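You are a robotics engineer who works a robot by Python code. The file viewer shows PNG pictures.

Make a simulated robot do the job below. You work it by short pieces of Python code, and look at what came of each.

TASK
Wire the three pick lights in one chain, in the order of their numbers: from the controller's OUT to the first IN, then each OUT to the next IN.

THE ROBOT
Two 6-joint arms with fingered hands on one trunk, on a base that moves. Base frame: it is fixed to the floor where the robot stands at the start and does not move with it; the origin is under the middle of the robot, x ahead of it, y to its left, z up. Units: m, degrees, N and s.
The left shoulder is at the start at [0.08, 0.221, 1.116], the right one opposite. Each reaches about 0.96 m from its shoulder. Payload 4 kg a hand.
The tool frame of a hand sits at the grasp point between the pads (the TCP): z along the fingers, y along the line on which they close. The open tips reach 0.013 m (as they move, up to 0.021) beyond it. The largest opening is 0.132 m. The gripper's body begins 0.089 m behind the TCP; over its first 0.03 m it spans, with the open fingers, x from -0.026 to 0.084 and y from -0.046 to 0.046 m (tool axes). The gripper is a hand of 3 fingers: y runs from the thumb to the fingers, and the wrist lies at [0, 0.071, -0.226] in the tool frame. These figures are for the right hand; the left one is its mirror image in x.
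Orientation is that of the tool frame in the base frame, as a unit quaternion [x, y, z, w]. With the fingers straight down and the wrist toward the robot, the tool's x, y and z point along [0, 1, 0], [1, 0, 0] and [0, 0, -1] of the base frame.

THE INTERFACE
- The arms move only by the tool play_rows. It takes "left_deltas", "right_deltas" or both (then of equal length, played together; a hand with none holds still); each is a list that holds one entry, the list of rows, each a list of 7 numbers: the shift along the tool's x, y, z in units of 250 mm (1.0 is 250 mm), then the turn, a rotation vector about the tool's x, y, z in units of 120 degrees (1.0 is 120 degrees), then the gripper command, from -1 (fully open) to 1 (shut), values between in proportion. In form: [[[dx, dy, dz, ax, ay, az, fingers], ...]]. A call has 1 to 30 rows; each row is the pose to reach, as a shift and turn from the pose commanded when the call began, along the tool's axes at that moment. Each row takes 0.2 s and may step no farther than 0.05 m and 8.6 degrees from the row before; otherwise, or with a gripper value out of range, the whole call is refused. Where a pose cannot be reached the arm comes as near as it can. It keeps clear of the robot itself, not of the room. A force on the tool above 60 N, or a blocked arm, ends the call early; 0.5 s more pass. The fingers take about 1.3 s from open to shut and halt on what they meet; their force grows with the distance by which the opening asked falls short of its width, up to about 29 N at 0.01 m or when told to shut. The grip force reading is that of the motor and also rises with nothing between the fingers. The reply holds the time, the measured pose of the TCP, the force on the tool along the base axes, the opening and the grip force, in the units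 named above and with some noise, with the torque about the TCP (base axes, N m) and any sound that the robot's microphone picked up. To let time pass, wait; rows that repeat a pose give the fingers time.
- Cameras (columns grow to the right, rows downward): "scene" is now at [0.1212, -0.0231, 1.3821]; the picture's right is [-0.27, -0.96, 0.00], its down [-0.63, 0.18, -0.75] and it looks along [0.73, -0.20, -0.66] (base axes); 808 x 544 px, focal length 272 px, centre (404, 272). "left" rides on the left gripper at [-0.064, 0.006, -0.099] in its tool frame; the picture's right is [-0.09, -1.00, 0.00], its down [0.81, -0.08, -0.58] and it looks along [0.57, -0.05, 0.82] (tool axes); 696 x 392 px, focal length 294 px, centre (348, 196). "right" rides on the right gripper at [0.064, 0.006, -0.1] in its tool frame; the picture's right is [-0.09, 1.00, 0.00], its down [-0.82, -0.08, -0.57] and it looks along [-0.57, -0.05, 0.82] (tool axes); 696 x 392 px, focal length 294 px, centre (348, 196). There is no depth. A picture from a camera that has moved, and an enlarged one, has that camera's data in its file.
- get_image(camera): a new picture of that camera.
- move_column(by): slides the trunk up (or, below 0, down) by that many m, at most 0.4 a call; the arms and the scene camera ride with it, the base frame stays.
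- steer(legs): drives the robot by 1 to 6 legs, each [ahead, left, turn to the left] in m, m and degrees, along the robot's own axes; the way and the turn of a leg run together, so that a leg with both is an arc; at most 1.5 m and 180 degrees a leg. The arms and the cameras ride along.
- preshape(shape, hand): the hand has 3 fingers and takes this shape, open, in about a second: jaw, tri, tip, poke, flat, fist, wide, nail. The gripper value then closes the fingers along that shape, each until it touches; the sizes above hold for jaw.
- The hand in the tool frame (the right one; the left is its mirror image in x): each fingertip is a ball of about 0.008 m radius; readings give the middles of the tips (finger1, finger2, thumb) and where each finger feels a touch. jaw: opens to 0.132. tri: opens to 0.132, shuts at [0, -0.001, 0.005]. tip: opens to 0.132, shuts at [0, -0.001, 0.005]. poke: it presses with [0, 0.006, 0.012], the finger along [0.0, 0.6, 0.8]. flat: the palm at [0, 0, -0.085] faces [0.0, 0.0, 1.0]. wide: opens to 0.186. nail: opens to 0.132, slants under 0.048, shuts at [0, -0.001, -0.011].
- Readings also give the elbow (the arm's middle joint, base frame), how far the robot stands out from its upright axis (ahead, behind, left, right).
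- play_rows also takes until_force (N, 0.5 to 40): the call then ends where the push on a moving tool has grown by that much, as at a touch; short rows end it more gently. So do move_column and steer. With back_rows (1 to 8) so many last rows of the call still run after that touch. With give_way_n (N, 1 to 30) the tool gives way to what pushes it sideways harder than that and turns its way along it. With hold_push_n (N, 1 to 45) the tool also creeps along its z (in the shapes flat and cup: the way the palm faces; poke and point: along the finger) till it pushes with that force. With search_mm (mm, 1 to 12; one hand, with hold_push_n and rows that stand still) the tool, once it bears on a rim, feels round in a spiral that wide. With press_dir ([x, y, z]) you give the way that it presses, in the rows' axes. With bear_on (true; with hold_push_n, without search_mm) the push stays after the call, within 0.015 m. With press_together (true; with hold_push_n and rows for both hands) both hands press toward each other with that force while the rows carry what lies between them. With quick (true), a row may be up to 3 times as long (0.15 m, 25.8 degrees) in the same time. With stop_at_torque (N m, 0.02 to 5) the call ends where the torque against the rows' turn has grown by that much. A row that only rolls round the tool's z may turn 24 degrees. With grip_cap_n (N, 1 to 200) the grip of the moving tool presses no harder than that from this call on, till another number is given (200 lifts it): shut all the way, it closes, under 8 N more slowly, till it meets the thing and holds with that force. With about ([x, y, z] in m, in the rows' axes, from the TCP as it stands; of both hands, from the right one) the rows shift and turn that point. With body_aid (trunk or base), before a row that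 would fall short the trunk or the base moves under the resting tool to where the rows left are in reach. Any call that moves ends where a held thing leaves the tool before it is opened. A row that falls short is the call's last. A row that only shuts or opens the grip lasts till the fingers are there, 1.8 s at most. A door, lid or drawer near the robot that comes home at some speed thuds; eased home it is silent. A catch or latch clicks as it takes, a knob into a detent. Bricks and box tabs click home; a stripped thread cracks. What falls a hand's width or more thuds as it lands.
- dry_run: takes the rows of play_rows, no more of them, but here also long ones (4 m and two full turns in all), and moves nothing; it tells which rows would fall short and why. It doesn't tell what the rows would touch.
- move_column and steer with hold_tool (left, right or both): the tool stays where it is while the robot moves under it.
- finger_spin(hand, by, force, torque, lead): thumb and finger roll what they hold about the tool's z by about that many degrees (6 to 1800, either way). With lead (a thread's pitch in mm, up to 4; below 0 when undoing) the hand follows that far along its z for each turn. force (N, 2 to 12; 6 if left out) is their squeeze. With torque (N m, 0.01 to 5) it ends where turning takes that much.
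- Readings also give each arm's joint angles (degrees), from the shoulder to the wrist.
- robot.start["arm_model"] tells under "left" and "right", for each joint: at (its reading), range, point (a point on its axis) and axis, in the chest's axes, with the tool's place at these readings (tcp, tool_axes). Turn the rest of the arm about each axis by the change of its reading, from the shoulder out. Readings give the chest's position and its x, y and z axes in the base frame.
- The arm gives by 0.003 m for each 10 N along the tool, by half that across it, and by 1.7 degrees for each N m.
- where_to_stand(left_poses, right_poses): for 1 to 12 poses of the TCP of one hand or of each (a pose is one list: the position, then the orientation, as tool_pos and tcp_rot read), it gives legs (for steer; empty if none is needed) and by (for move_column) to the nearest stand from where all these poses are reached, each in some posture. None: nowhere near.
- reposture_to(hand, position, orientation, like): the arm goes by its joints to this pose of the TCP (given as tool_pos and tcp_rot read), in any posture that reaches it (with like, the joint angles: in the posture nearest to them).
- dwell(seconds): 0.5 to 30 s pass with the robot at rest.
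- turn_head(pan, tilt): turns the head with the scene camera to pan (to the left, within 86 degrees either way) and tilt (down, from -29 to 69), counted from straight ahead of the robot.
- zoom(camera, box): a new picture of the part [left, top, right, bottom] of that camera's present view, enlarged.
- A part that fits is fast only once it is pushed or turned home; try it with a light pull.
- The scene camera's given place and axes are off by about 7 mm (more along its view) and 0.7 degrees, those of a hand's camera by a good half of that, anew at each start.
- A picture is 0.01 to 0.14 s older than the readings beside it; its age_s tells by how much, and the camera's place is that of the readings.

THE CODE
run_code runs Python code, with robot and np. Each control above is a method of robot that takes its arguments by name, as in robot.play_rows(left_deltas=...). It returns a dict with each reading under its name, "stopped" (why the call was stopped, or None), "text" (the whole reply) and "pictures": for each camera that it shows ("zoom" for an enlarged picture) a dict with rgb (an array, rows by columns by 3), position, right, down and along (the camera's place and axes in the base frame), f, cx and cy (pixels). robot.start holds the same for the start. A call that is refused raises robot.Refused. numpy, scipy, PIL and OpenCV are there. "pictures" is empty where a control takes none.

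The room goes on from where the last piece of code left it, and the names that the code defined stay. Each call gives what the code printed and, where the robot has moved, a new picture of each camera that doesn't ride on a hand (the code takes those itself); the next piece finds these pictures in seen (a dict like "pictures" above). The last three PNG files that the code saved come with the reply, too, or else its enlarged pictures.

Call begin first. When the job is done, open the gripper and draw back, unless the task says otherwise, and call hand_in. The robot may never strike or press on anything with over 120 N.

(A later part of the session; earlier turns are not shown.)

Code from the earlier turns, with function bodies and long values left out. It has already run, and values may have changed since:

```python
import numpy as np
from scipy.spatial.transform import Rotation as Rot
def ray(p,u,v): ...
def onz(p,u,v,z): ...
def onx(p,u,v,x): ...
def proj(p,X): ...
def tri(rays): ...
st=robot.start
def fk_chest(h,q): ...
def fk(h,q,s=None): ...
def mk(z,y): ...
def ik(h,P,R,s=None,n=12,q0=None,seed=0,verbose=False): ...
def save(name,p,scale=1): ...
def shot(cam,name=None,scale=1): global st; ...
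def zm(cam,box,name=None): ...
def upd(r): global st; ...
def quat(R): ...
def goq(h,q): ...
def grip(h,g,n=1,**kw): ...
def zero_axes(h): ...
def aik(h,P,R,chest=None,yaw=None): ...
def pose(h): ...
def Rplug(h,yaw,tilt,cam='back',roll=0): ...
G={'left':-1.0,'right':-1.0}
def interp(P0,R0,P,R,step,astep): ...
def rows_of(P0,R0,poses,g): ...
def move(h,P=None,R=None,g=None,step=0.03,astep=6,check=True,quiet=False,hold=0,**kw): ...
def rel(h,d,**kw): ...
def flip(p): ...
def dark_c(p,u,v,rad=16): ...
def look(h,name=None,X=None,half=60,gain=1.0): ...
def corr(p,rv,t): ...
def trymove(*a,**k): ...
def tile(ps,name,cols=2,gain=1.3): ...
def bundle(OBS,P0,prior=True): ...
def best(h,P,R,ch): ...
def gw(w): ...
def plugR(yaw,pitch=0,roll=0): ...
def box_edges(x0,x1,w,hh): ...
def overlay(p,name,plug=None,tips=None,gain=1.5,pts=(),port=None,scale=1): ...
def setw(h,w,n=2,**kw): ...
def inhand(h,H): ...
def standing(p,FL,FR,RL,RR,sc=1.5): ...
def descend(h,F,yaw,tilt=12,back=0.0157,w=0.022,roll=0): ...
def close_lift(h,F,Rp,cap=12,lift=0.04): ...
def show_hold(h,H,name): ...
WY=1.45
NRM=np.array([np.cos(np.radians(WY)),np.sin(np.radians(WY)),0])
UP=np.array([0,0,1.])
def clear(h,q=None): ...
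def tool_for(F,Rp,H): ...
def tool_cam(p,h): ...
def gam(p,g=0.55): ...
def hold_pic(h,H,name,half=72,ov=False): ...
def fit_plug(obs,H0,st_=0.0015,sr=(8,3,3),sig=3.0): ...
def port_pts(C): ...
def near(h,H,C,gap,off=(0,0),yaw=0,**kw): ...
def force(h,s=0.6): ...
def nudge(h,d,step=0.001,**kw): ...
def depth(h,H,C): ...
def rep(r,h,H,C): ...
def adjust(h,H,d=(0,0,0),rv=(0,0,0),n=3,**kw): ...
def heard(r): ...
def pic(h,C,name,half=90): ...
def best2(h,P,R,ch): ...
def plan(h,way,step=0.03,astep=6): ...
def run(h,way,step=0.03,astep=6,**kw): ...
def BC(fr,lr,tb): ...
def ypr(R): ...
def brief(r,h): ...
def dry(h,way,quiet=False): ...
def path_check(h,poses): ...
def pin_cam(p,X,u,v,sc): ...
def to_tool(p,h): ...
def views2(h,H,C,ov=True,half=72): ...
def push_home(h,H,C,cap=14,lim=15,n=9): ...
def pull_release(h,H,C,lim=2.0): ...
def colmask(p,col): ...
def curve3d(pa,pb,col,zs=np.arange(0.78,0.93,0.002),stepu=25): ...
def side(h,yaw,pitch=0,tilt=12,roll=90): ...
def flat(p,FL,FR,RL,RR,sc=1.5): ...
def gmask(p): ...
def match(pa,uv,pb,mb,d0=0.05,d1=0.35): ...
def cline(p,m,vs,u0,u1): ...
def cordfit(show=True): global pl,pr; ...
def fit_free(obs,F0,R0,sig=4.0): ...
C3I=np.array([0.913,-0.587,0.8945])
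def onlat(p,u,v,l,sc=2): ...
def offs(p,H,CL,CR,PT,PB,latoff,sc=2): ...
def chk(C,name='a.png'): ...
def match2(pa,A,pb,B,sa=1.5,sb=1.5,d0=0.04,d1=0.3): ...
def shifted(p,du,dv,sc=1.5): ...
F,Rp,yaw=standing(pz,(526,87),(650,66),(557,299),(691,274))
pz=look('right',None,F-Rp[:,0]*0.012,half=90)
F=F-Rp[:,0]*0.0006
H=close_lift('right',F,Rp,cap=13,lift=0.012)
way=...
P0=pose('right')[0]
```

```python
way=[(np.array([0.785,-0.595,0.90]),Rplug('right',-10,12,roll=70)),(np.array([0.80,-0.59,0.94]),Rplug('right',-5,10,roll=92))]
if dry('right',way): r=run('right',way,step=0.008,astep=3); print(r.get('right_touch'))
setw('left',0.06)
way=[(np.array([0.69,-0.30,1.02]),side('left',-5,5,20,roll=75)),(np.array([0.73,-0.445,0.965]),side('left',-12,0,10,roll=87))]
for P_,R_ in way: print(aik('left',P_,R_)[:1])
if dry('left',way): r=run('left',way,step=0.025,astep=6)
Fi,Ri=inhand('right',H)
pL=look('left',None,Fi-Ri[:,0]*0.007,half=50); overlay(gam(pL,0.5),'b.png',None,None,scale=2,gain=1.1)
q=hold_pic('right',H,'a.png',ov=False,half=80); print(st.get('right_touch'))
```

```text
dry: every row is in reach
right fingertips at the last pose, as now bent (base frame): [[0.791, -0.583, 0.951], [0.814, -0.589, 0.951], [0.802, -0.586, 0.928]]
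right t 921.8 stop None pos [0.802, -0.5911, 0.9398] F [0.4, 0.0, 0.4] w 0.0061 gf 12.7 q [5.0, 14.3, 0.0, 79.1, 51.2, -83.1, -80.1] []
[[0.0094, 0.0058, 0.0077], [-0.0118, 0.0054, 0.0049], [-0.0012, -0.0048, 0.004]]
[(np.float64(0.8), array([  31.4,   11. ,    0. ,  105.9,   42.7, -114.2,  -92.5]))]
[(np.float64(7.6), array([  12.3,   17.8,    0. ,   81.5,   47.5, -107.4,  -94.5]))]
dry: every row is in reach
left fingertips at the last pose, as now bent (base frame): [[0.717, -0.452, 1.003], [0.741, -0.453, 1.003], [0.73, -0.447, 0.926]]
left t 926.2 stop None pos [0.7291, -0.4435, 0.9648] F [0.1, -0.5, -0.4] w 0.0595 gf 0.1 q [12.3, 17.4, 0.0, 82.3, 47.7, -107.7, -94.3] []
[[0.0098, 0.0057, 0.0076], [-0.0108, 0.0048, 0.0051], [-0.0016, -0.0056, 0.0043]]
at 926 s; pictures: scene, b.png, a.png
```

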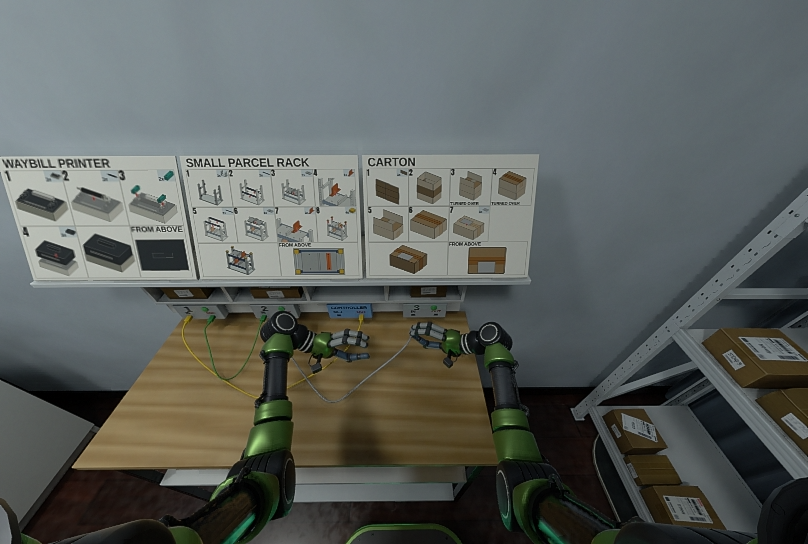

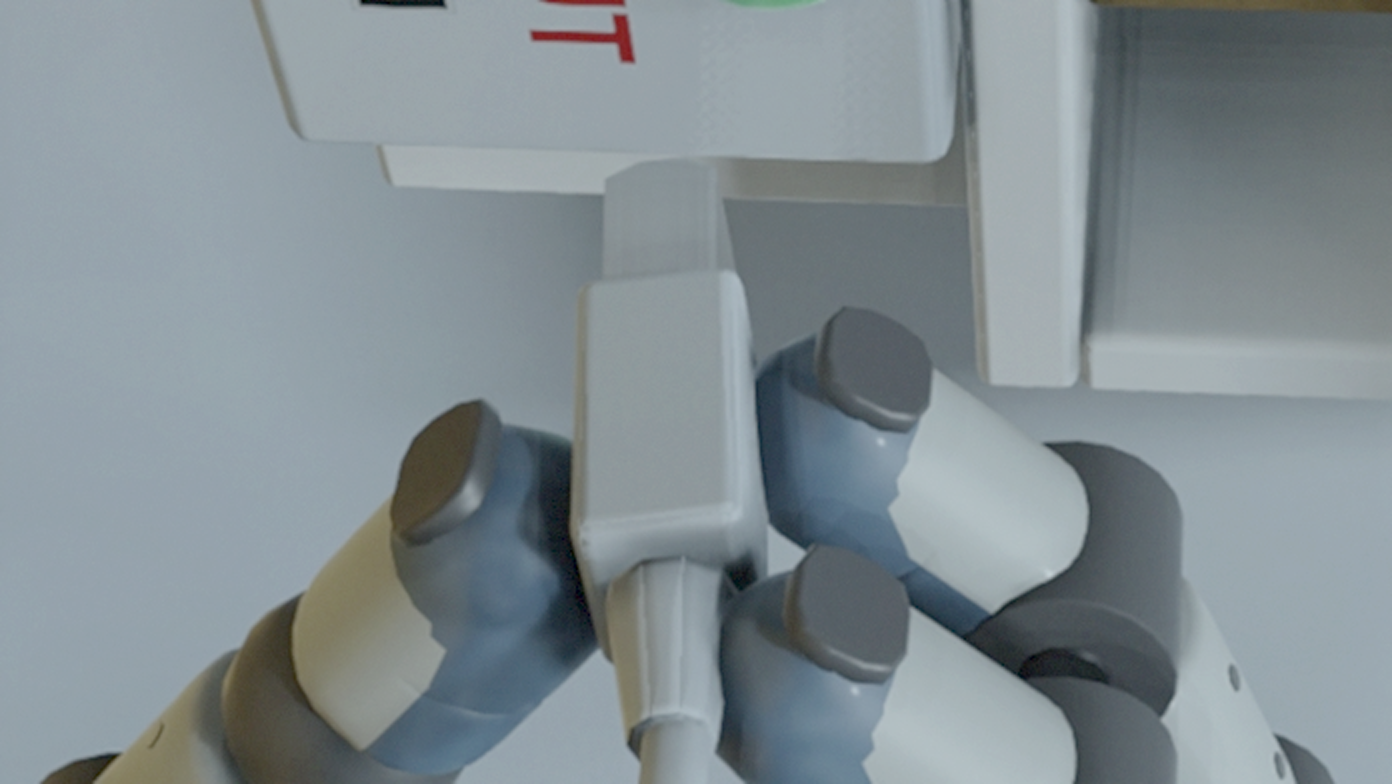

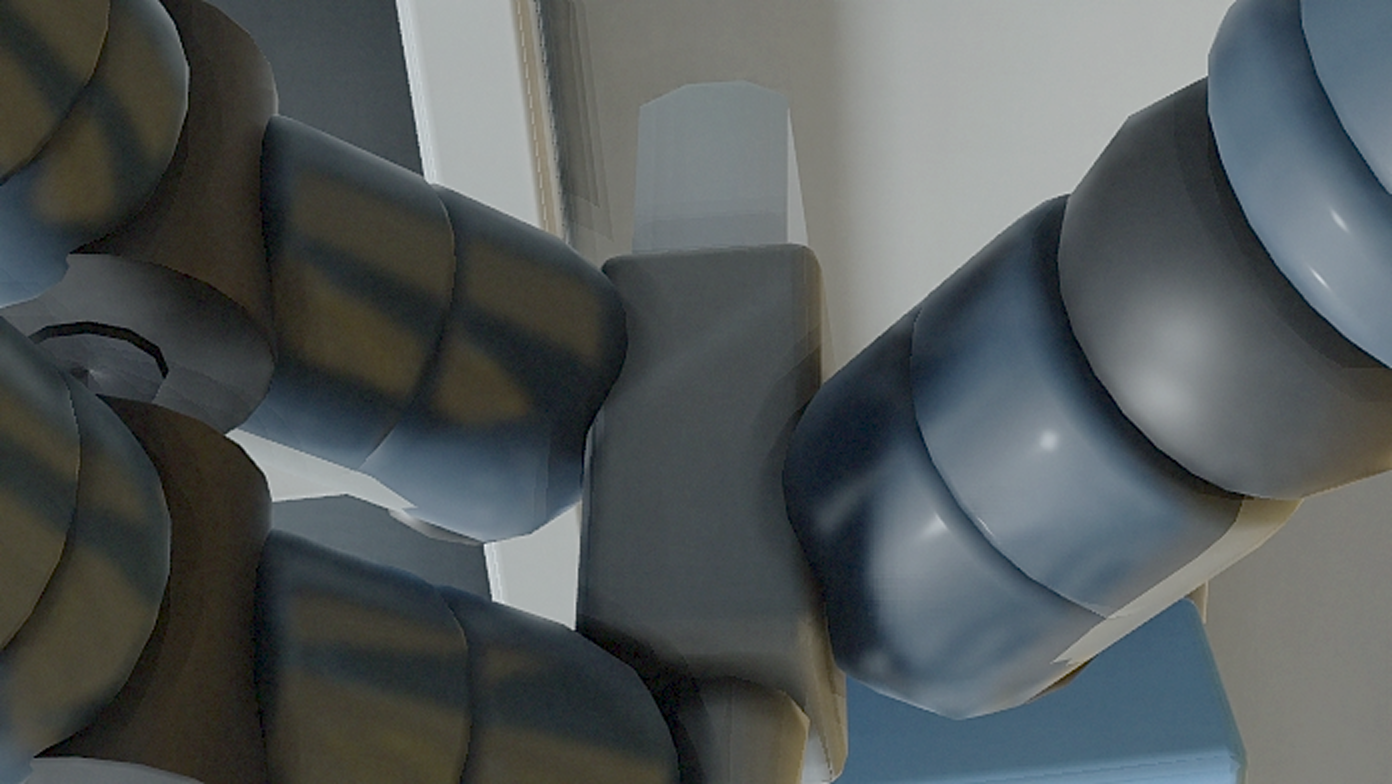

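```python
obs=[(q,2,1,[('CL',640,107),('CR',788,97),('bFLT',606,262),('bFRT',808,249),('bRLT',584,632),('bRRT',812,622),('bRRB',843,772)]),
     (to_tool(pL,'right'),2,40,[('bFLB',730,275),('bFRB',584,290),('bRLB',732,512),('bRRB',580,532),('CLB',712,165),('CRB',606,179),('boot',677,735)])]
H0=H; H=fit_free(obs,H[0],H[1]); print(H0[0],H[0],np.degrees(Rot.from_matrix(H0[1].T@H[1]).as_rotvec()))
overlay(gam(q),'a.png',H,None,scale=2,gain=1.2)
C=C3I.copy()
Pt,Rt=tool_for(C-NRM*0.006,plugR(WY,0,90),H); print(Pt,np.round(Rt,2), 'wrist',Pt+Rt@[0,0.071,-0.226])
for cz in (1.30,1.32,1.34): print(cz,[best2('right',Pt,Rt,(0.186,by,cz)) for by in (-0.5624,)])
pr=look('right','r.png',gain=1.3); print(proj(pr,C))
```

```text
F [-0.0176 -0.0019  0.009 ] ypr [-173.1    2.7  171.2] offs [ -0.   0.  50. -20.] res [ 3.  3.  3. -1.  6. -2. -3. -5.  4.  4. -9.  1. -3.  0. -1. -7.  3. -4.
 -3.  1. -1. -1.  6.  2.  0.  3. -5.  6.]
[-0.0157 -0.0009  0.008 ] [-0.0176 -0.0019  0.009 ] [-6.2193 -3.6813 -7.024 ]
[ 0.8891 -0.5957  0.893 ] [[-0.99 -0.12  0.02]
 [ 0.04 -0.15  0.99]
 [-0.11  0.98  0.15]] wrist [ 0.8759 -0.8296  0.928 ]
1.3 [26]
1.32 [None]
1.34 [None]
[401.8625 102.4224]
at 926 s; pictures: a.png, r.png
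```

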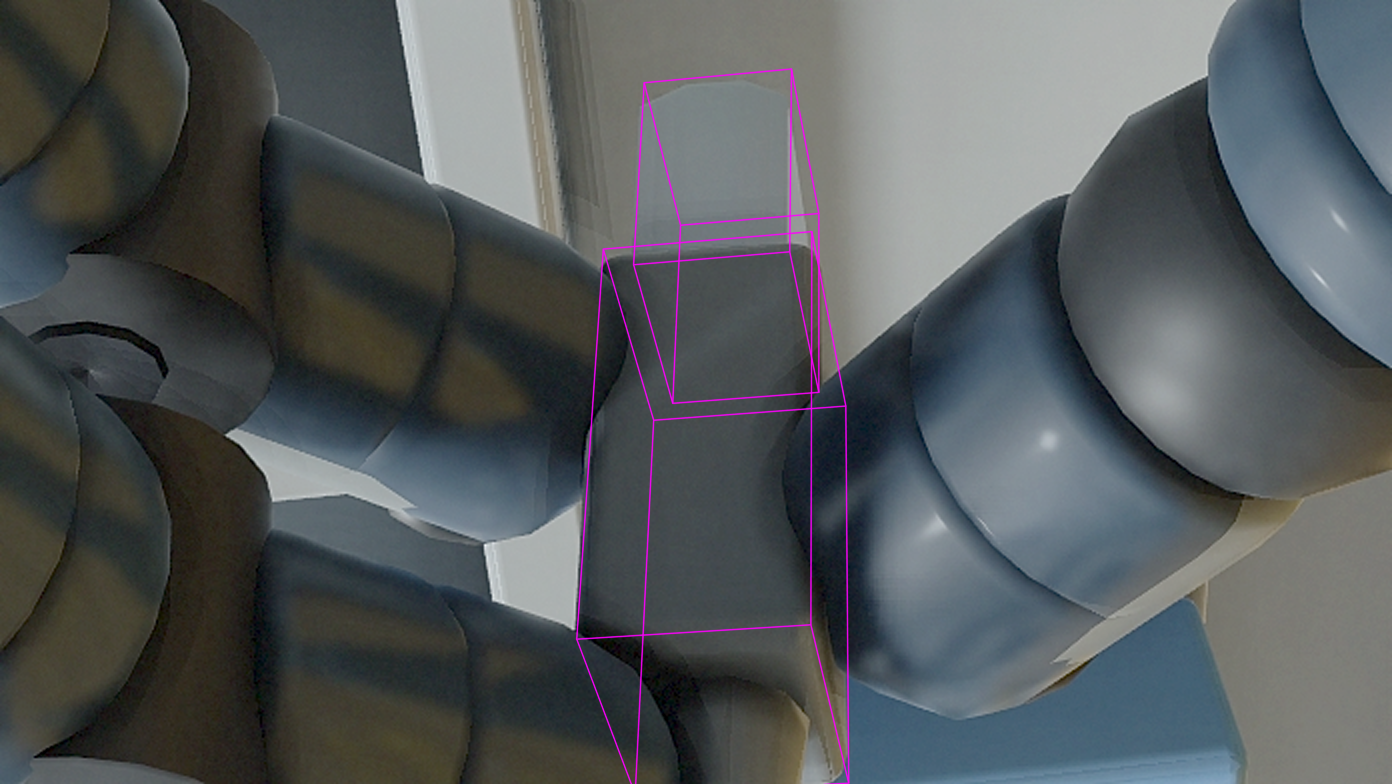

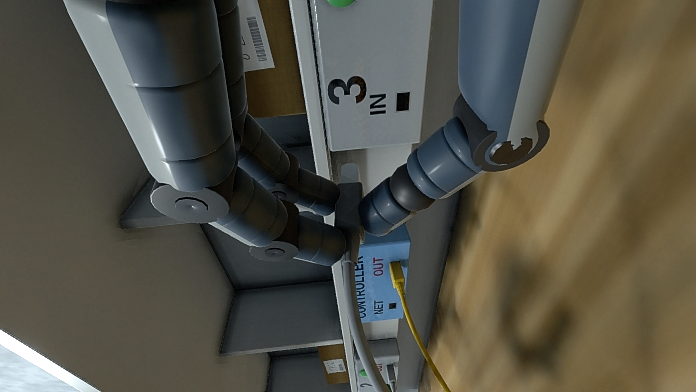

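```python
r=upd(robot.move_column(by=0.04)); print(r['stopped'],r['chest position'])
P,R=pose('right')
move('right',P+[-0.01,0.01,0.0],Rplug('right',8,14,roll=90),step=0.008,astep=3); print(st.get('right_touch'))
Fi,Ri=inhand('right',H); print(Fi,ypr(Ri))
prz=look('right',None,Fi-Ri[:,0]*0.06-UP*0.01,half=120); overlay(gam(prz,0.7),'a.png',None,None,scale=1.5,gain=1.1)
plz=look('left',None,Fi-Ri[:,0]*0.06-UP*0.01,half=100); overlay(gam(plz,0.7),'b.png',None,None,scale=1.5,gain=1.1)
psz=look('scene',None,Fi-Ri[:,0]*0.06,half=40); overlay(gam(psz,0.7),'c.png',None,None,scale=1.5,gain=1.1)
```

```text
None [0.1877, -0.5631, 1.415]
right t 928.8 stop None pos [0.7914, -0.5794, 0.9794] F [-0.1, -0.7, -0.4] w 0.0062 gf 13.3 q [4.1, 18.4, 0.0, 74.9, 49.9, -89.4, -85.5] []
[[0.0096, 0.0068, 0.0076], [-0.0107, 0.0045, 0.0054], [-0.0005, -0.0064, 0.0033]]
[ 0.8099 -0.5722  0.9775] (np.float64(-3.0), np.float64(-6.9), np.float64(81.5))
at 929 s; pictures: scene, a.png, b.png, c.png
```

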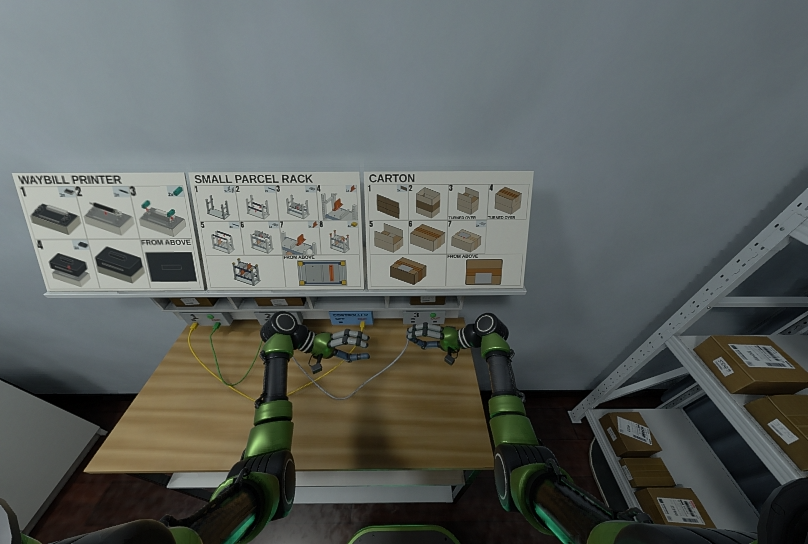

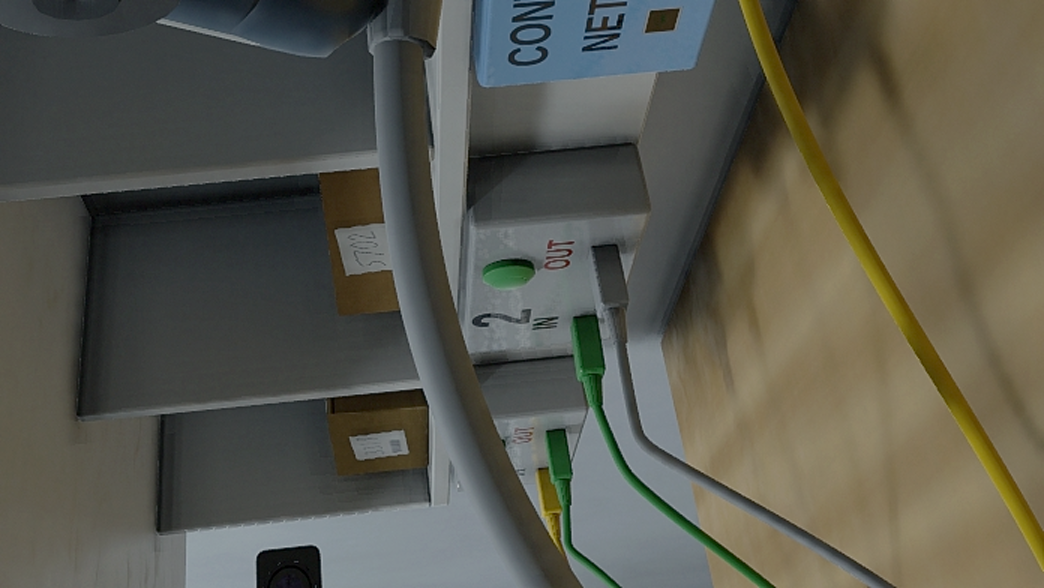

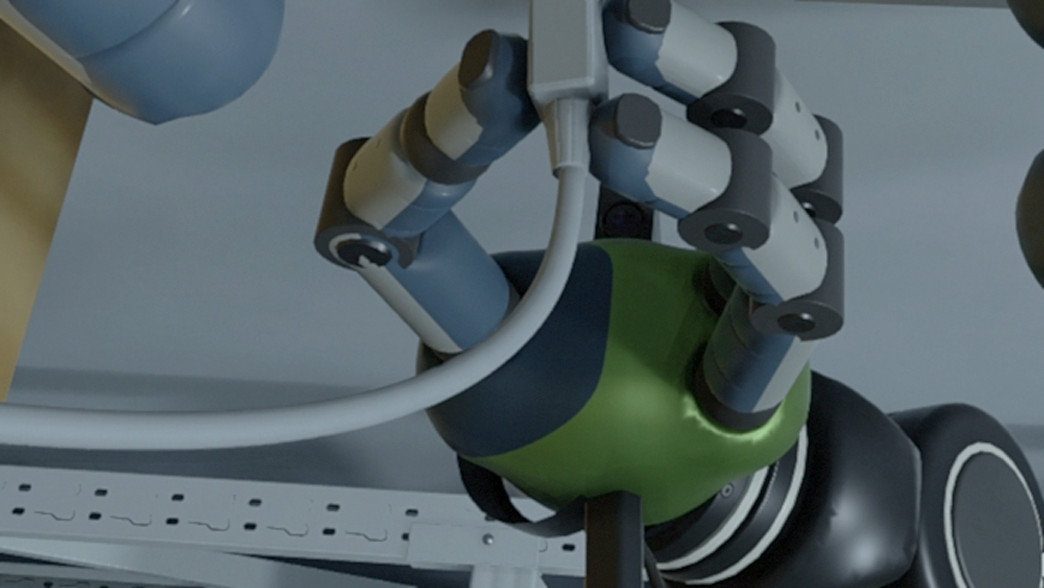

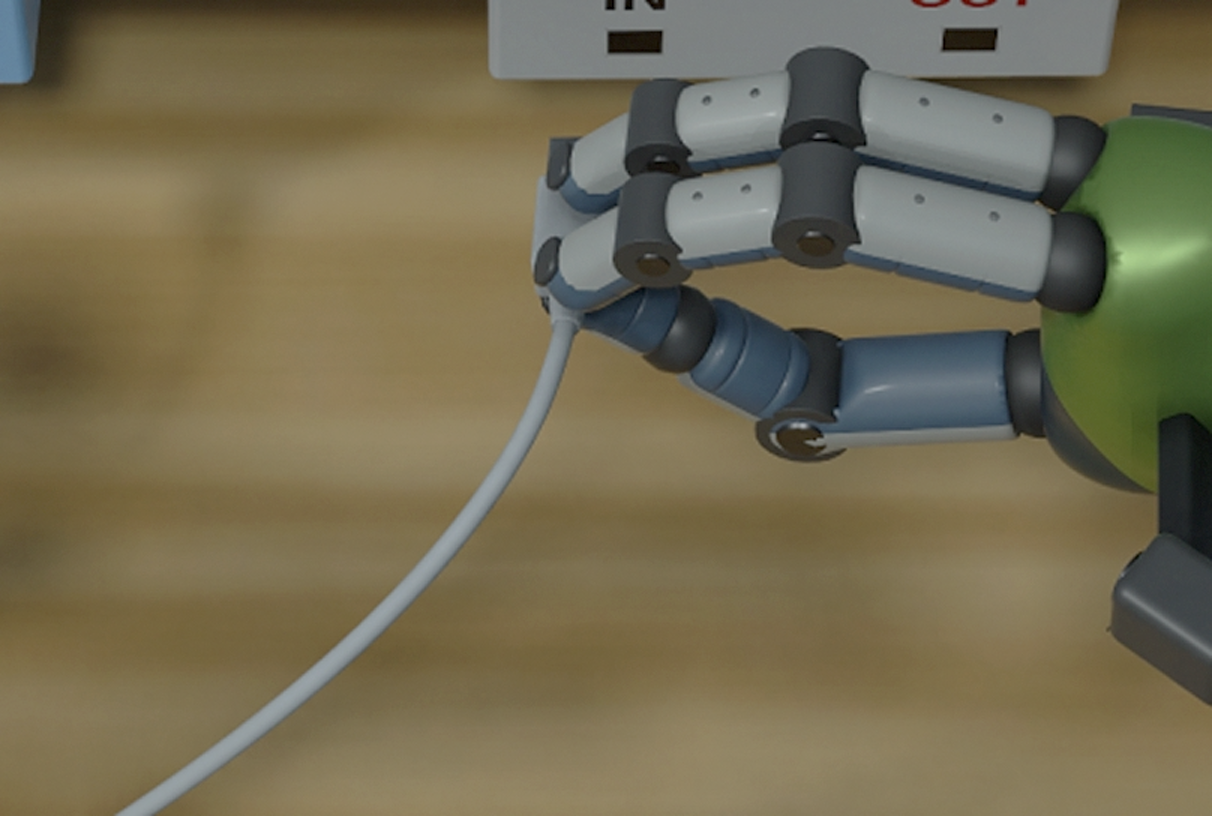

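```python
Xb=Fi-Ri[:,0]*0.035
print(proj(psz,Xb)*1.5,proj(plz,Xb)*1.5)
ps2=pin_cam(psz,Xb,566,320,1.5); pl2=pin_cam(plz,Xb,571,170,1.5)
A=[(556,365),(540,410),(528,433),(515,455),(500,476),(485,497),(450,542),(410,590),(360,640)]
B=[(571,170),(566,230),(555,275),(530,318),(495,350),(450,378),(390,403),(300,422),(200,430),(100,430),(0,422)]
res=match2(ps2,A,pl2,B,d0=0.7,d1=1.0)
for X,e,dd in res: print(X.round(4),round(e,1),round(np.linalg.norm(X-Fi),4),np.round(proj(pl2,X)*1.5),np.round(proj(prz,X)*1.5))
Xc=res[4][0]; d=res[2][0]-res[6][0]; d/=np.linalg.norm(d); cy,cp=np.degrees(np.arctan2(d[1],d[0])),np.degrees(np.arcsin(d[2])); print(Xc,cy,cp)
for by in (-0.563,-0.5,-0.45):
  for cz in (1.415,1.46):
    print(by,cz,[best2('left',Xc,side('left',y,p_,t,roll=rl),(0.186,by,cz)) for y,p_,t,rl in [(cy,cp+5,0,90),(cy,cp+5,8,90),(cy,cp+5,8,75),(cy,cp+5,8,100)]],best2('right',*pose('right'),(0.186,by,cz)))
```

```text
[614.1762 306.5633] [553.483  187.4928]
[ 0.7643 -0.5684  0.9824] 0.3 0.046 [566. 230.] [422. 180.]
[ 0.7547 -0.5654  0.9814] 0.4 0.0557 [550. 282.] [447. 310.]
[ 0.7503 -0.5631  0.9802] 0.5 0.0603 [537. 305.] [468. 376.]
[ 0.7462 -0.5607  0.9788] 0.3 0.0647 [521. 326.] [491. 438.]
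[ 0.7427 -0.5578  0.9769] 0.4 0.0686 [502. 343.] [520. 493.]
[ 0.7395 -0.555   0.9746] 0.4 0.0725 [480. 359.] [553. 545.]
[ 0.7329 -0.5484  0.9691] 0.5 0.081 [424. 390.] [630. 648.]
[ 0.7271 -0.5408  0.9611] 0.6 0.09 [344. 414.] [730. 736.]
[ 0.7221 -0.5312  0.9508] 0.4 0.1004 [233. 427.] [845. 803.]
[ 0.7427 -0.5578  0.9769] -40.21422324526215 25.99147291243557
-0.563 1.415 [21, 23, 26, None] 26
-0.563 1.46 [None, None, 31, None] 31
-0.5 1.415 [22, 29, 31, None] 20
-0.5 1.46 [None, None, 36, None] 26
-0.45 1.415 [None, 27, 35, None] 17
-0.45 1.46 [None, None, 39, None] 22
at 929 s; pictures: none, as the robot has not moved
```

```python
for rl in (0,15,30,45):
    Rl=side('left',-40,26,0,roll=rl); s=[t for t in aik('left',Xc,Rl) if t[1][5]<0][:1]
    print(rl,s,clear('left',s[0][1]) if s else None)
print(clear('right'))
```

```text
0 [(np.float64(29.0), array([-31.1,   9.3,   0. , 108.8, -35.2, -86. , -98.6]))] {'wrist': [0.622, -0.548, 1.179], 'dx': np.float64(-0.292), 'gap': np.float64(0.245), 'ledge': np.float64(0.118), 'elbow': [0.344, -0.39, 1.051]}
15 [(np.float64(27.9), array([ -23. ,   11.4,    0. ,  107.8,  -16.2,  -87.1, -106.4]))] {'wrist': [0.657, -0.498, 1.189], 'dx': np.float64(-0.255), 'gap': np.float64(0.205), 'ledge': np.float64(0.081), 'elbow': [0.362, -0.382, 1.055]}
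30 [(np.float64(25.8), array([ -15.7,   14.7,    0. ,  102.4,    1.6,  -89.2, -113. ]))] {'wrist': [0.698, -0.453, 1.184], 'dx': np.float64(-0.213), 'gap': np.float64(0.162), 'ledge': np.float64(0.039), 'elbow': [0.386, -0.374, 1.062]}
45 [(np.float64(23.5), array([ -10.1,   19. ,    0. ,   92.8,   17.4,  -91.5, -119. ]))] {'wrist': [0.743, -0.415, 1.165], 'dx': np.float64(-0.167), 'gap': np.float64(0.116), 'ledge': np.float64(-0.007), 'elbow': [0.415, -0.365, 1.073]}
{'wrist': [0.767, -0.805, 1.053], 'dx': np.float64(-0.152), 'gap': np.float64(0.114), 'ledge': np.float64(0.034), 'elbow': [0.424, -0.79, 1.071]}
at 929 s; pictures: none, as the robot has not moved
```

```python
Rl=side('left',-40,26,0,roll=15); Pl=Xc-Rl[:,2]*0.003
setw('left',0.032)
way=[(np.array([0.69,-0.47,1.02]),side('left',-20,15,10,roll=55)),(Pl-Rl[:,2]*0.06,Rl),(Pl-Rl[:,2]*0.025,Rl)]
if dry('left',way+[(Pl,Rl)]): r=run('left',way,step=0.012,astep=5); print(r.get('left_touch'),r.get('right_touch'))
pts=[x for x,_,_ in res]
prz=look('right',None,Xc,half=160); overlay(gam(prz,0.7),'a.png',None,None,scale=1.5,gain=1.1,pts=pts)
plz=look('left',None,Xc,half=110); overlay(gam(plz,0.7),'b.png',None,None,scale=1.5,gain=1.1,pts=pts+[Xb])
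```

```text
dry: every row is in reach
left fingertips at the last pose, as now bent (base frame): [[0.718, -0.568, 0.975], [0.735, -0.582, 0.986], [0.76, -0.542, 0.97]]
left t 935.4 stop None pos [0.7381, -0.5441, 1.0006] F [0.3, -0.2, -0.8] w 0.0326 gf 0.2 q [-21.6, 11.7, 0.0, 112.1, -15.2, -91.3, -108.5] []
None [[0.0103, 0.0058, 0.0068], [-0.0109, 0.0051, 0.0048], [-0.0006, -0.0062, 0.0042]]
at 935 s; pictures: scene, a.png, b.png
```

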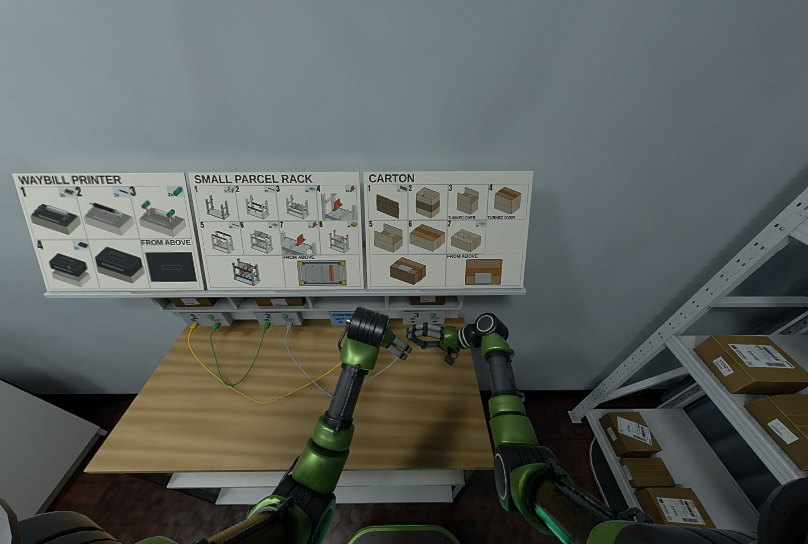

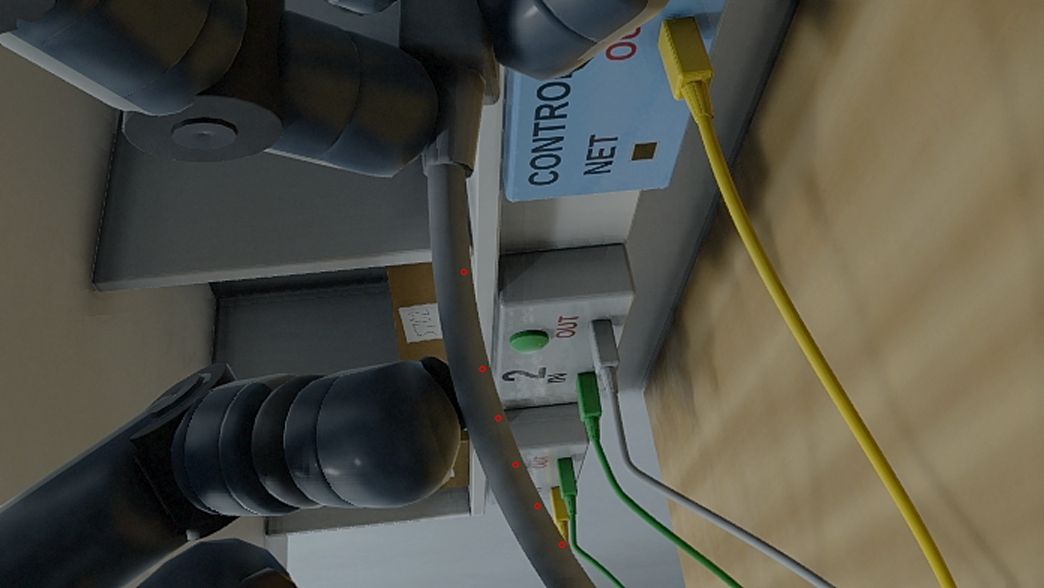

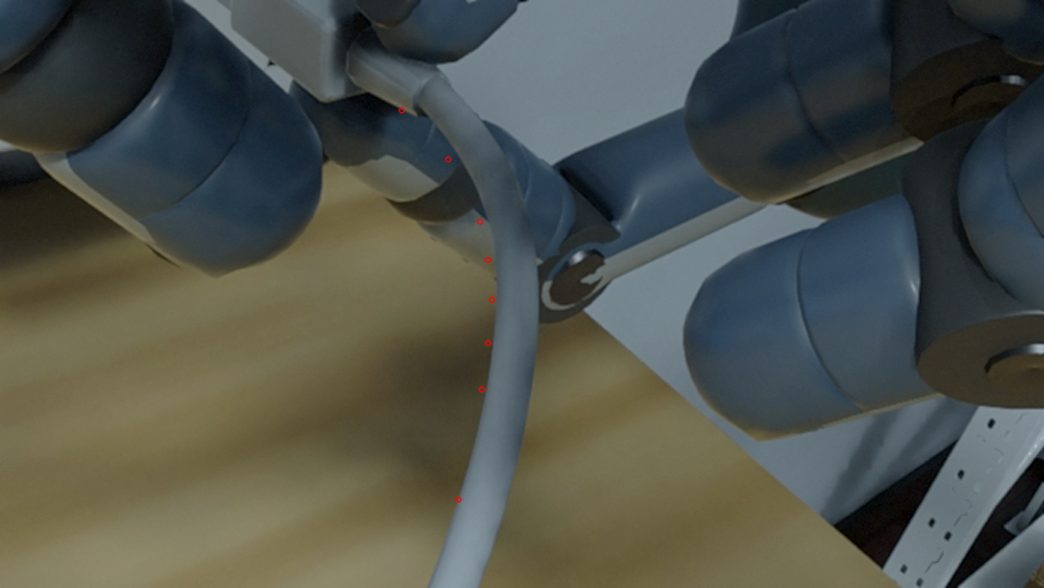

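```python
r=move('left',Pl-Rl[:,2]*0.0005,Rl,step=0.005)
r=setw('left',0.012,3)
PL,RL=pose('left'); tl=[PL+RL@np.array(t) for t in st['left_fingertips']]
prz=look('right',None,Xc,half=160); overlay(gam(prz,0.6),'a.png',None,None,scale=1.5,gain=1.1,pts=tl)
plz=look('left',None,Xc,half=100); overlay(gam(plz,0.7),'b.png',None,None,scale=1.5,gain=1.1)
```

```text
left t 936.8 stop None pos [0.743, -0.5563, 0.9797] F [0.2, 0.0, 0.0] w 0.0326 gf 0.1 q [-22.9, 11.4, 0.0, 108.7, -15.9, -87.5, -106.8] []
at 939 s; pictures: scene, a.png, b.png
```

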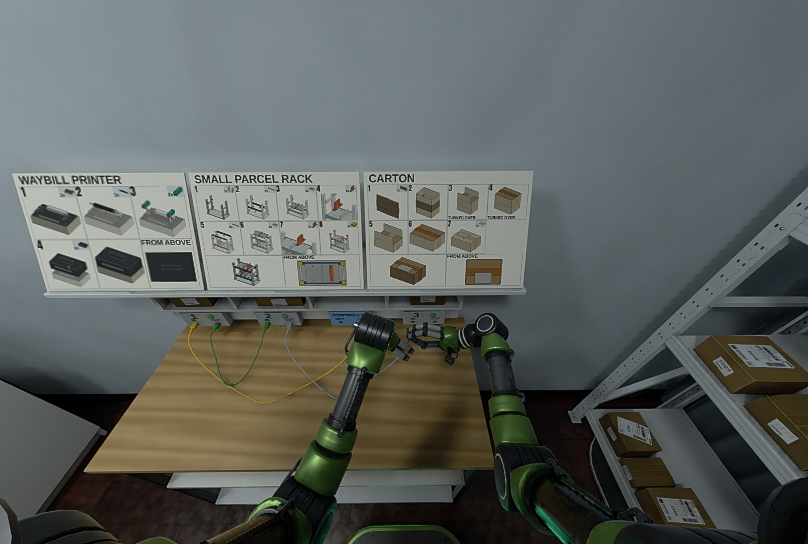

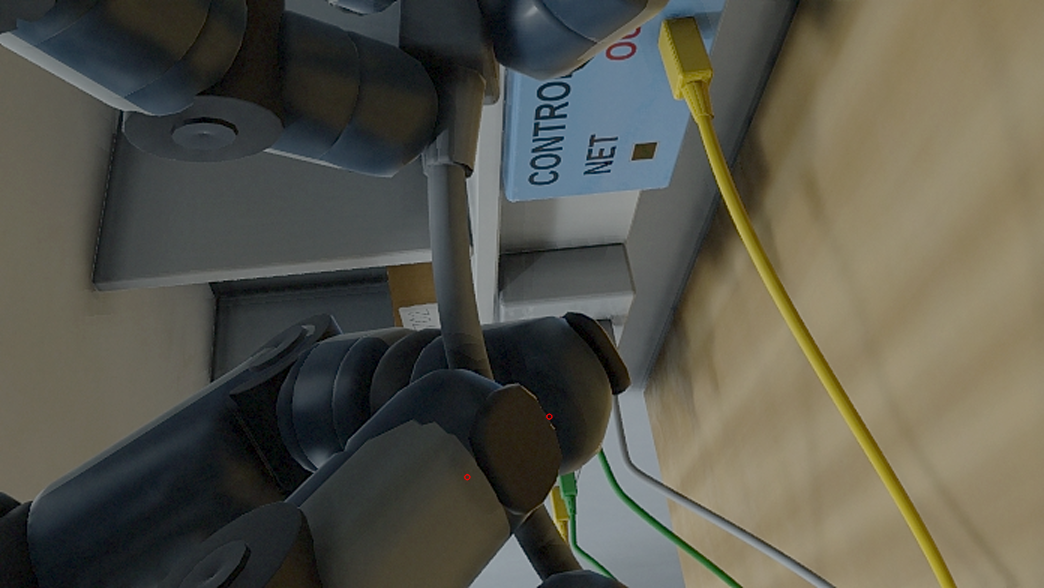

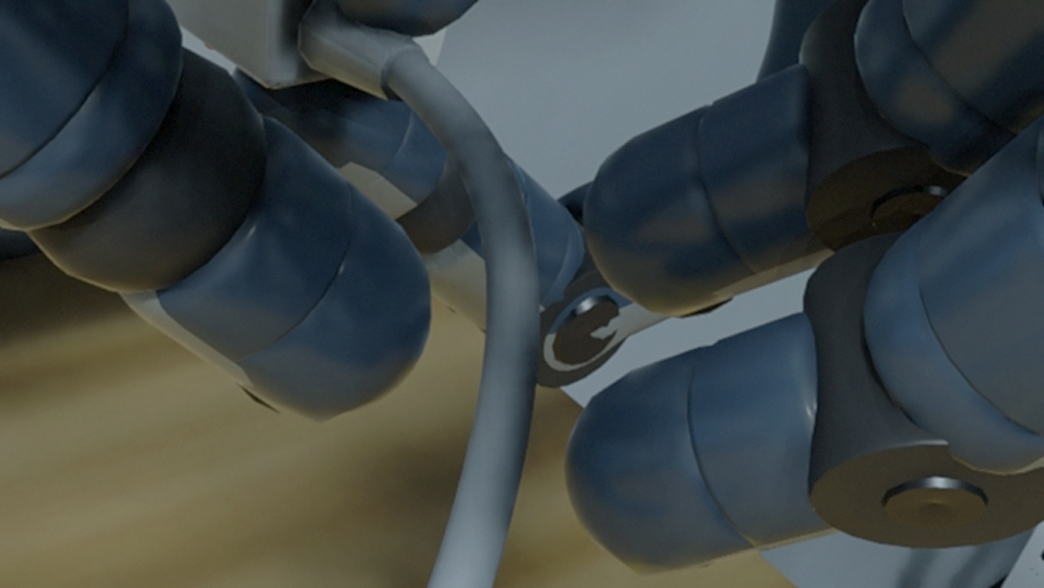

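```python
G['left']=1.0; r=grip('left',1.0,3,grip_cap_n=7); brief(r,'left'); print(r['left_fingertips'],r.get('right_touch'),r['right_gripper_width'])
plz=look('left',None,Xc,half=100); overlay(gam(plz,0.7),'b.png',None,None,scale=1.5,gain=1.1)
if r['left_finger_force']>4:
    r=setw('right',0.02,3); r=setw('right',0.04,3); print(r.get('right_touch'))
    P,R=pose('right'); move('right',P-R[:,2]*0.03+[-0.005,0,0],R,step=0.01)
pr=look('right','r.png',gain=1.3)
psz=look('scene',None,Fi-Ri[:,0]*0.02,half=30); overlay(gam(psz,0.7),'c.png',None,None,scale=1.5,gain=1.1)
P,R=pose('right'); print([np.round(proj(psz,P+R@np.array(t))*1.5) for t in st['right_fingertips']])
```

```text
left t 939.9 stop None pos [0.7427, -0.5564, 0.9799] F [-0.3, -0.9, 0.1] w 0.0 gf 7.1 q [-23.0, 11.3, 0.0, 108.8, -15.9, -87.6, -106.8] []
[[-0.0124, 0.0067, 0.0063], [0.0118, 0.007, 0.0056], [0.0, -0.0079, 0.0061]] [[0.0102, 0.0054, 0.0052], [-0.0109, 0.0051, 0.005], [-0.0011, -0.0068, 0.0037]] 0.0062
None
right t 944.8 stop None pos [0.7834, -0.6095, 0.9799] F [-1.0, 0.1, -0.2] w 0.0389 gf 0.0 q [7.6, 17.3, 0.0, 76.3, 50.1, -92.3, -87.4] []
[array([819., 403.]), array([830., 272.]), array([815., 556.])]
at 945 s; pictures: scene, b.png, r.png, c.png
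```

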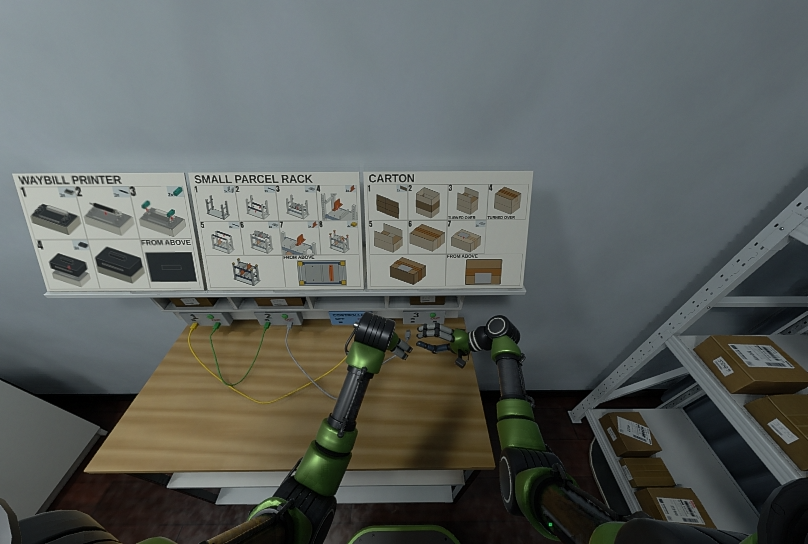

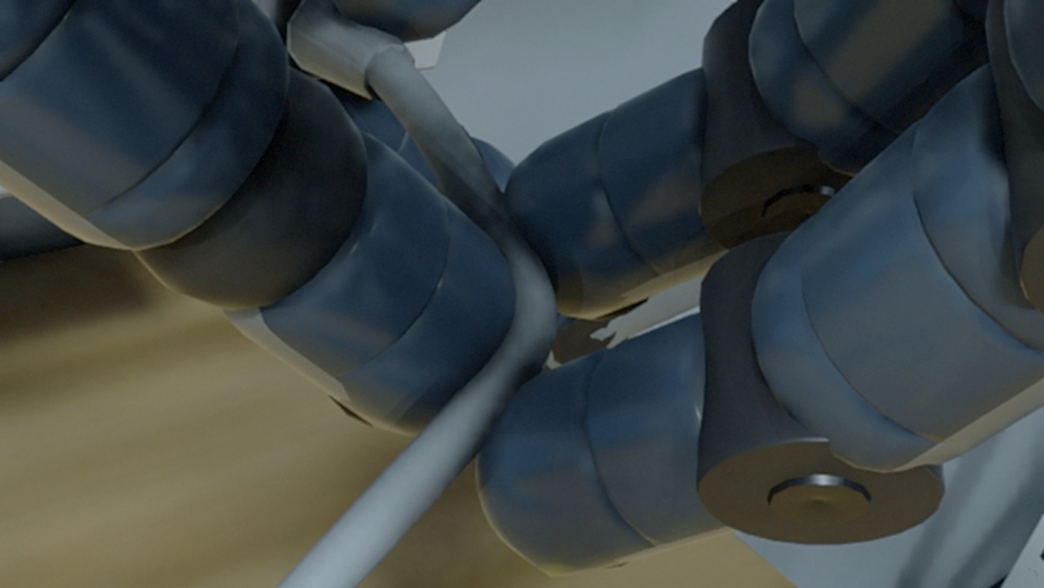

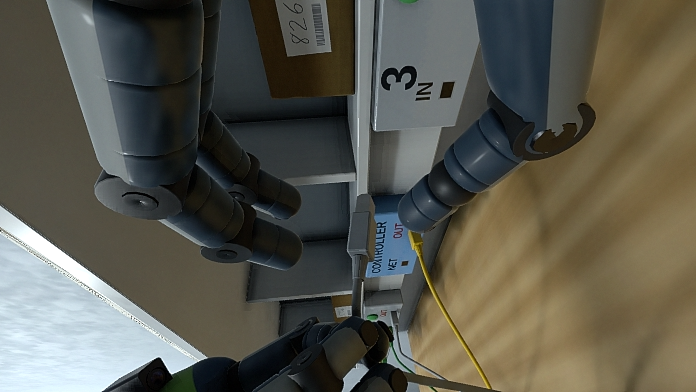

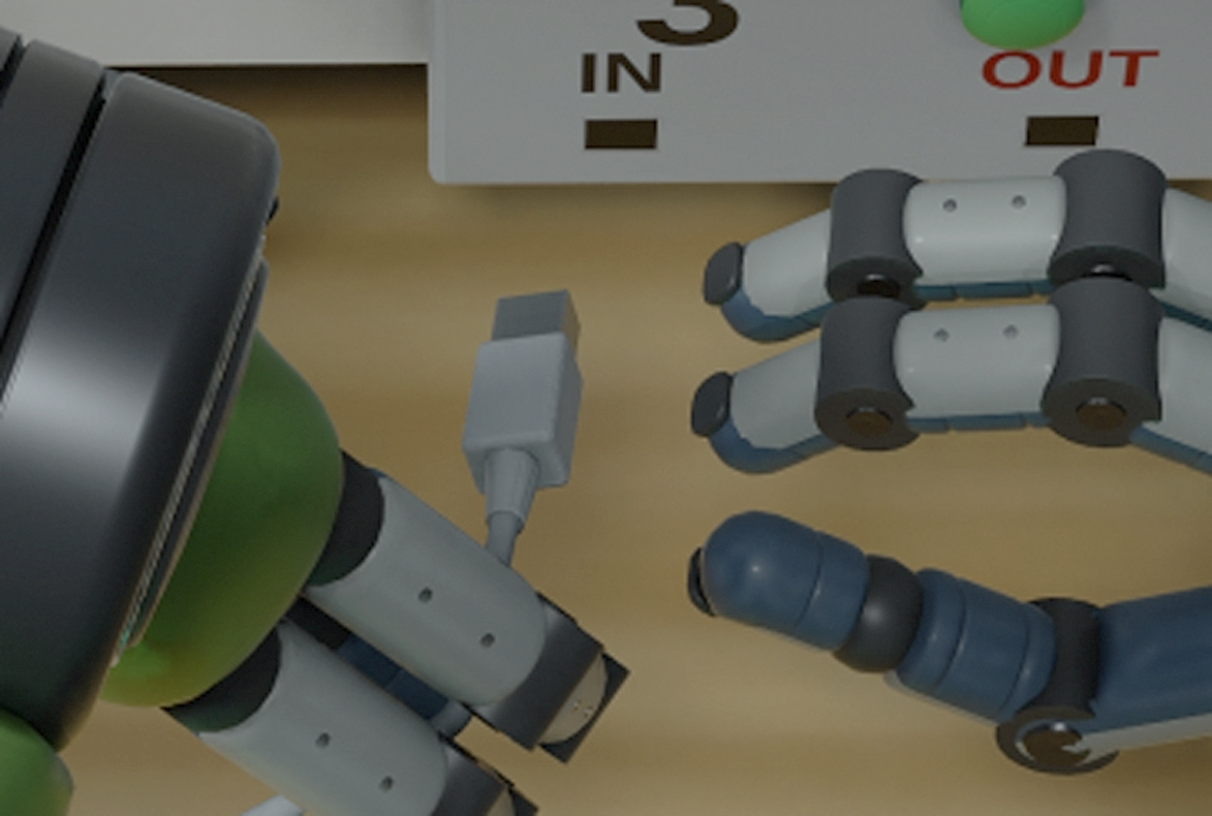

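```python
Xp=tri([ray(pr,360,232),ray(shifted(psz,-59,18),520/1.5,400/1.5)])[0]; print(Xp)
pA=look('right',None,Xp,half=80); overlay(gam(pA,0.55),'a.png',None,None,scale=2,gain=1.1)
```

```text
[ 0.8014 -0.5692  0.9731]
at 945 s; pictures: a.png
```

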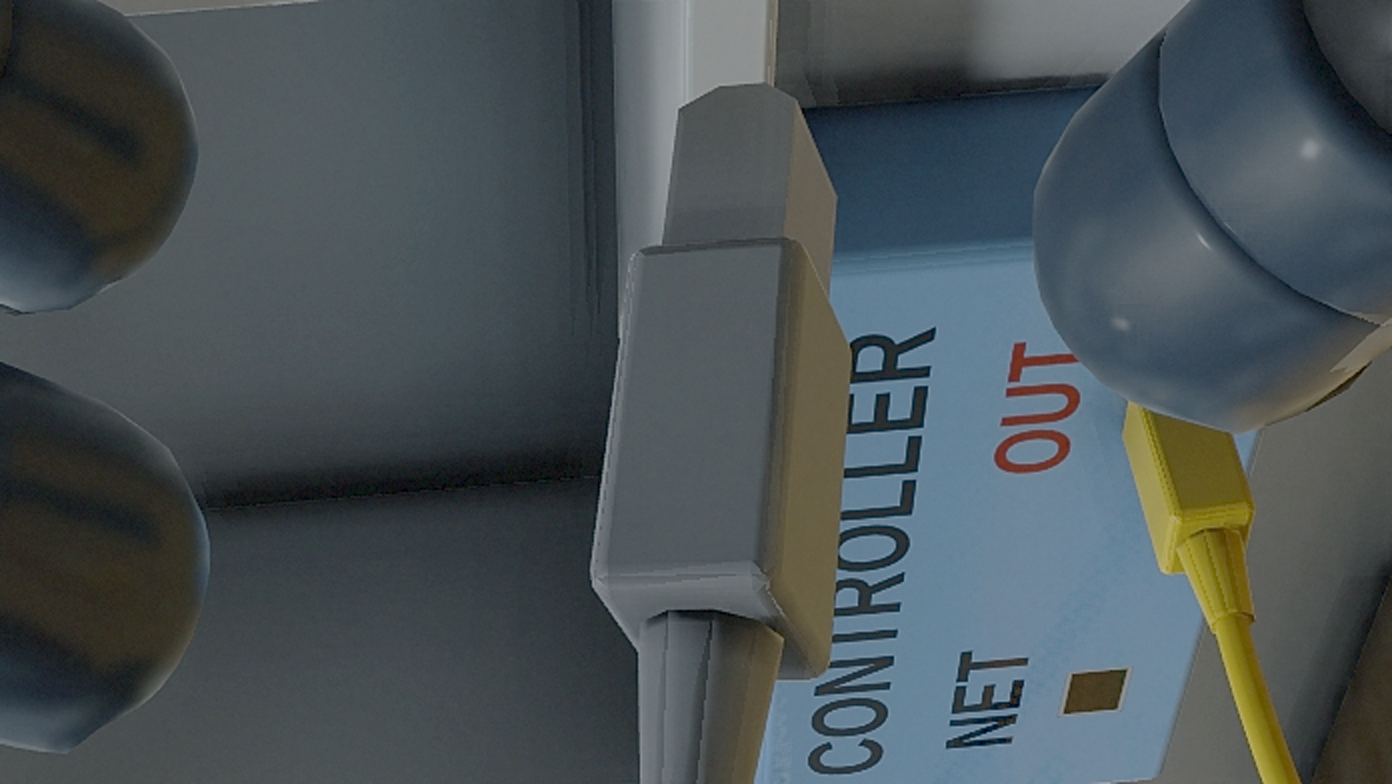

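```python
obs=[(pA,2,3,[('CL',679,109),('CR',795,97),('CRB',836,197),('bFLT',636,253),('bFRT',793,242),('bFRB',851,352),('bRLT',594,580),('bRRT',766,578),('bRRB',827,672)]),
     (shifted(psz,-59,18),1.5,6,[('bFLB',479,344),('bFLT',567,333),('bRLB',463,449),('bRLT',557,441),('bRRT',569,482),('bFRT',582,378),('CLB',496,298),('CL',567,290),('boot',505,522)])]
F,Rp=fit_free(obs,Xp+[0.01,0,0],plugR(-8,-7,72))
Rg=Rp@Rplug('right',0,15); Pg=F-Rp[:,0]*0.0200+Rp[:,2]*0.0040
setw('right',0.03)
way=[(Pg-Rg[:,2]*0.03,Rg),(Pg,Rg)]
print(aik('right',Pg,Rg)[:2])
if dry('right',way): r=run('right',way,step=0.008,astep=4); print(r.get('right_touch'),clear('right'))
pA=look('right',None,F-Rp[:,0]*0.01,half=80); overlay(gam(pA,0.6),'a.png',(F,Rp),None,scale=2,gain=1.1)
psz=look('scene',None,F-Rp[:,0]*0.012,half=30); overlay(gam(psz,0.7),'b.png',None,None,scale=1.5,gain=1.1)
```

```text
F [ 0.8104 -0.5719  0.9706] ypr [ -6.4 -11.6  72. ] offs [ -1.  -2. -11.  12.] res [-4.  2. -1.  2.  4.  2.  3. -2. -1. -3. -4. -1.  6.  2. -1. -2. -0.  2.
  3.  1. -1.  1.  2. -4. -6. -7. -1. -1.  1.  3.  2.  2.  2.  1.  2. -1.]
[(np.float64(17.6), array([ -2.1,  14.8,   0. ,  91.3,  29.6, -97.4, -57.8])), (np.float64(13.6), array([  -2.1,   14.8,    0. ,   91.3, -150.4,   97.4,  122.2]))]
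dry: every row is in reach
right fingertips at the last pose, as now bent (base frame): [[0.786, -0.56, 0.996], [0.808, -0.569, 0.994], [0.787, -0.578, 0.953]]
Traceback (most recent call last):
  File "code202", line 8, in <module>
    if dry('right',way): r=run('right',way,step=0.008,astep=4); print(r.get('right_touch'),clear('right'))
                           ~~~^^^^^^^^^^^^^^^^^^^^^^^^^^^^^^^^
  File "code66", line 9, in run
    ps=plan(h,way,step,astep); w,j,q=path_check(h,ps)
                                     ~~~~~~~~~~^^^^^^
  File "code86", line 11, in path_check
    if led<0.012 or gap<0.008: raise RuntimeError(f'wrist too near: ledge {led} face {gap}')
                               ^^^^^^^^^^^^^^^^^^^^^^^^^^^^^^^^^^^^^^^^^^^^^^^^^^^^^^^^^^^^^
RuntimeError: wrist too near: ledge 0.008 face 0.128
at 946 s; pictures: scene
```

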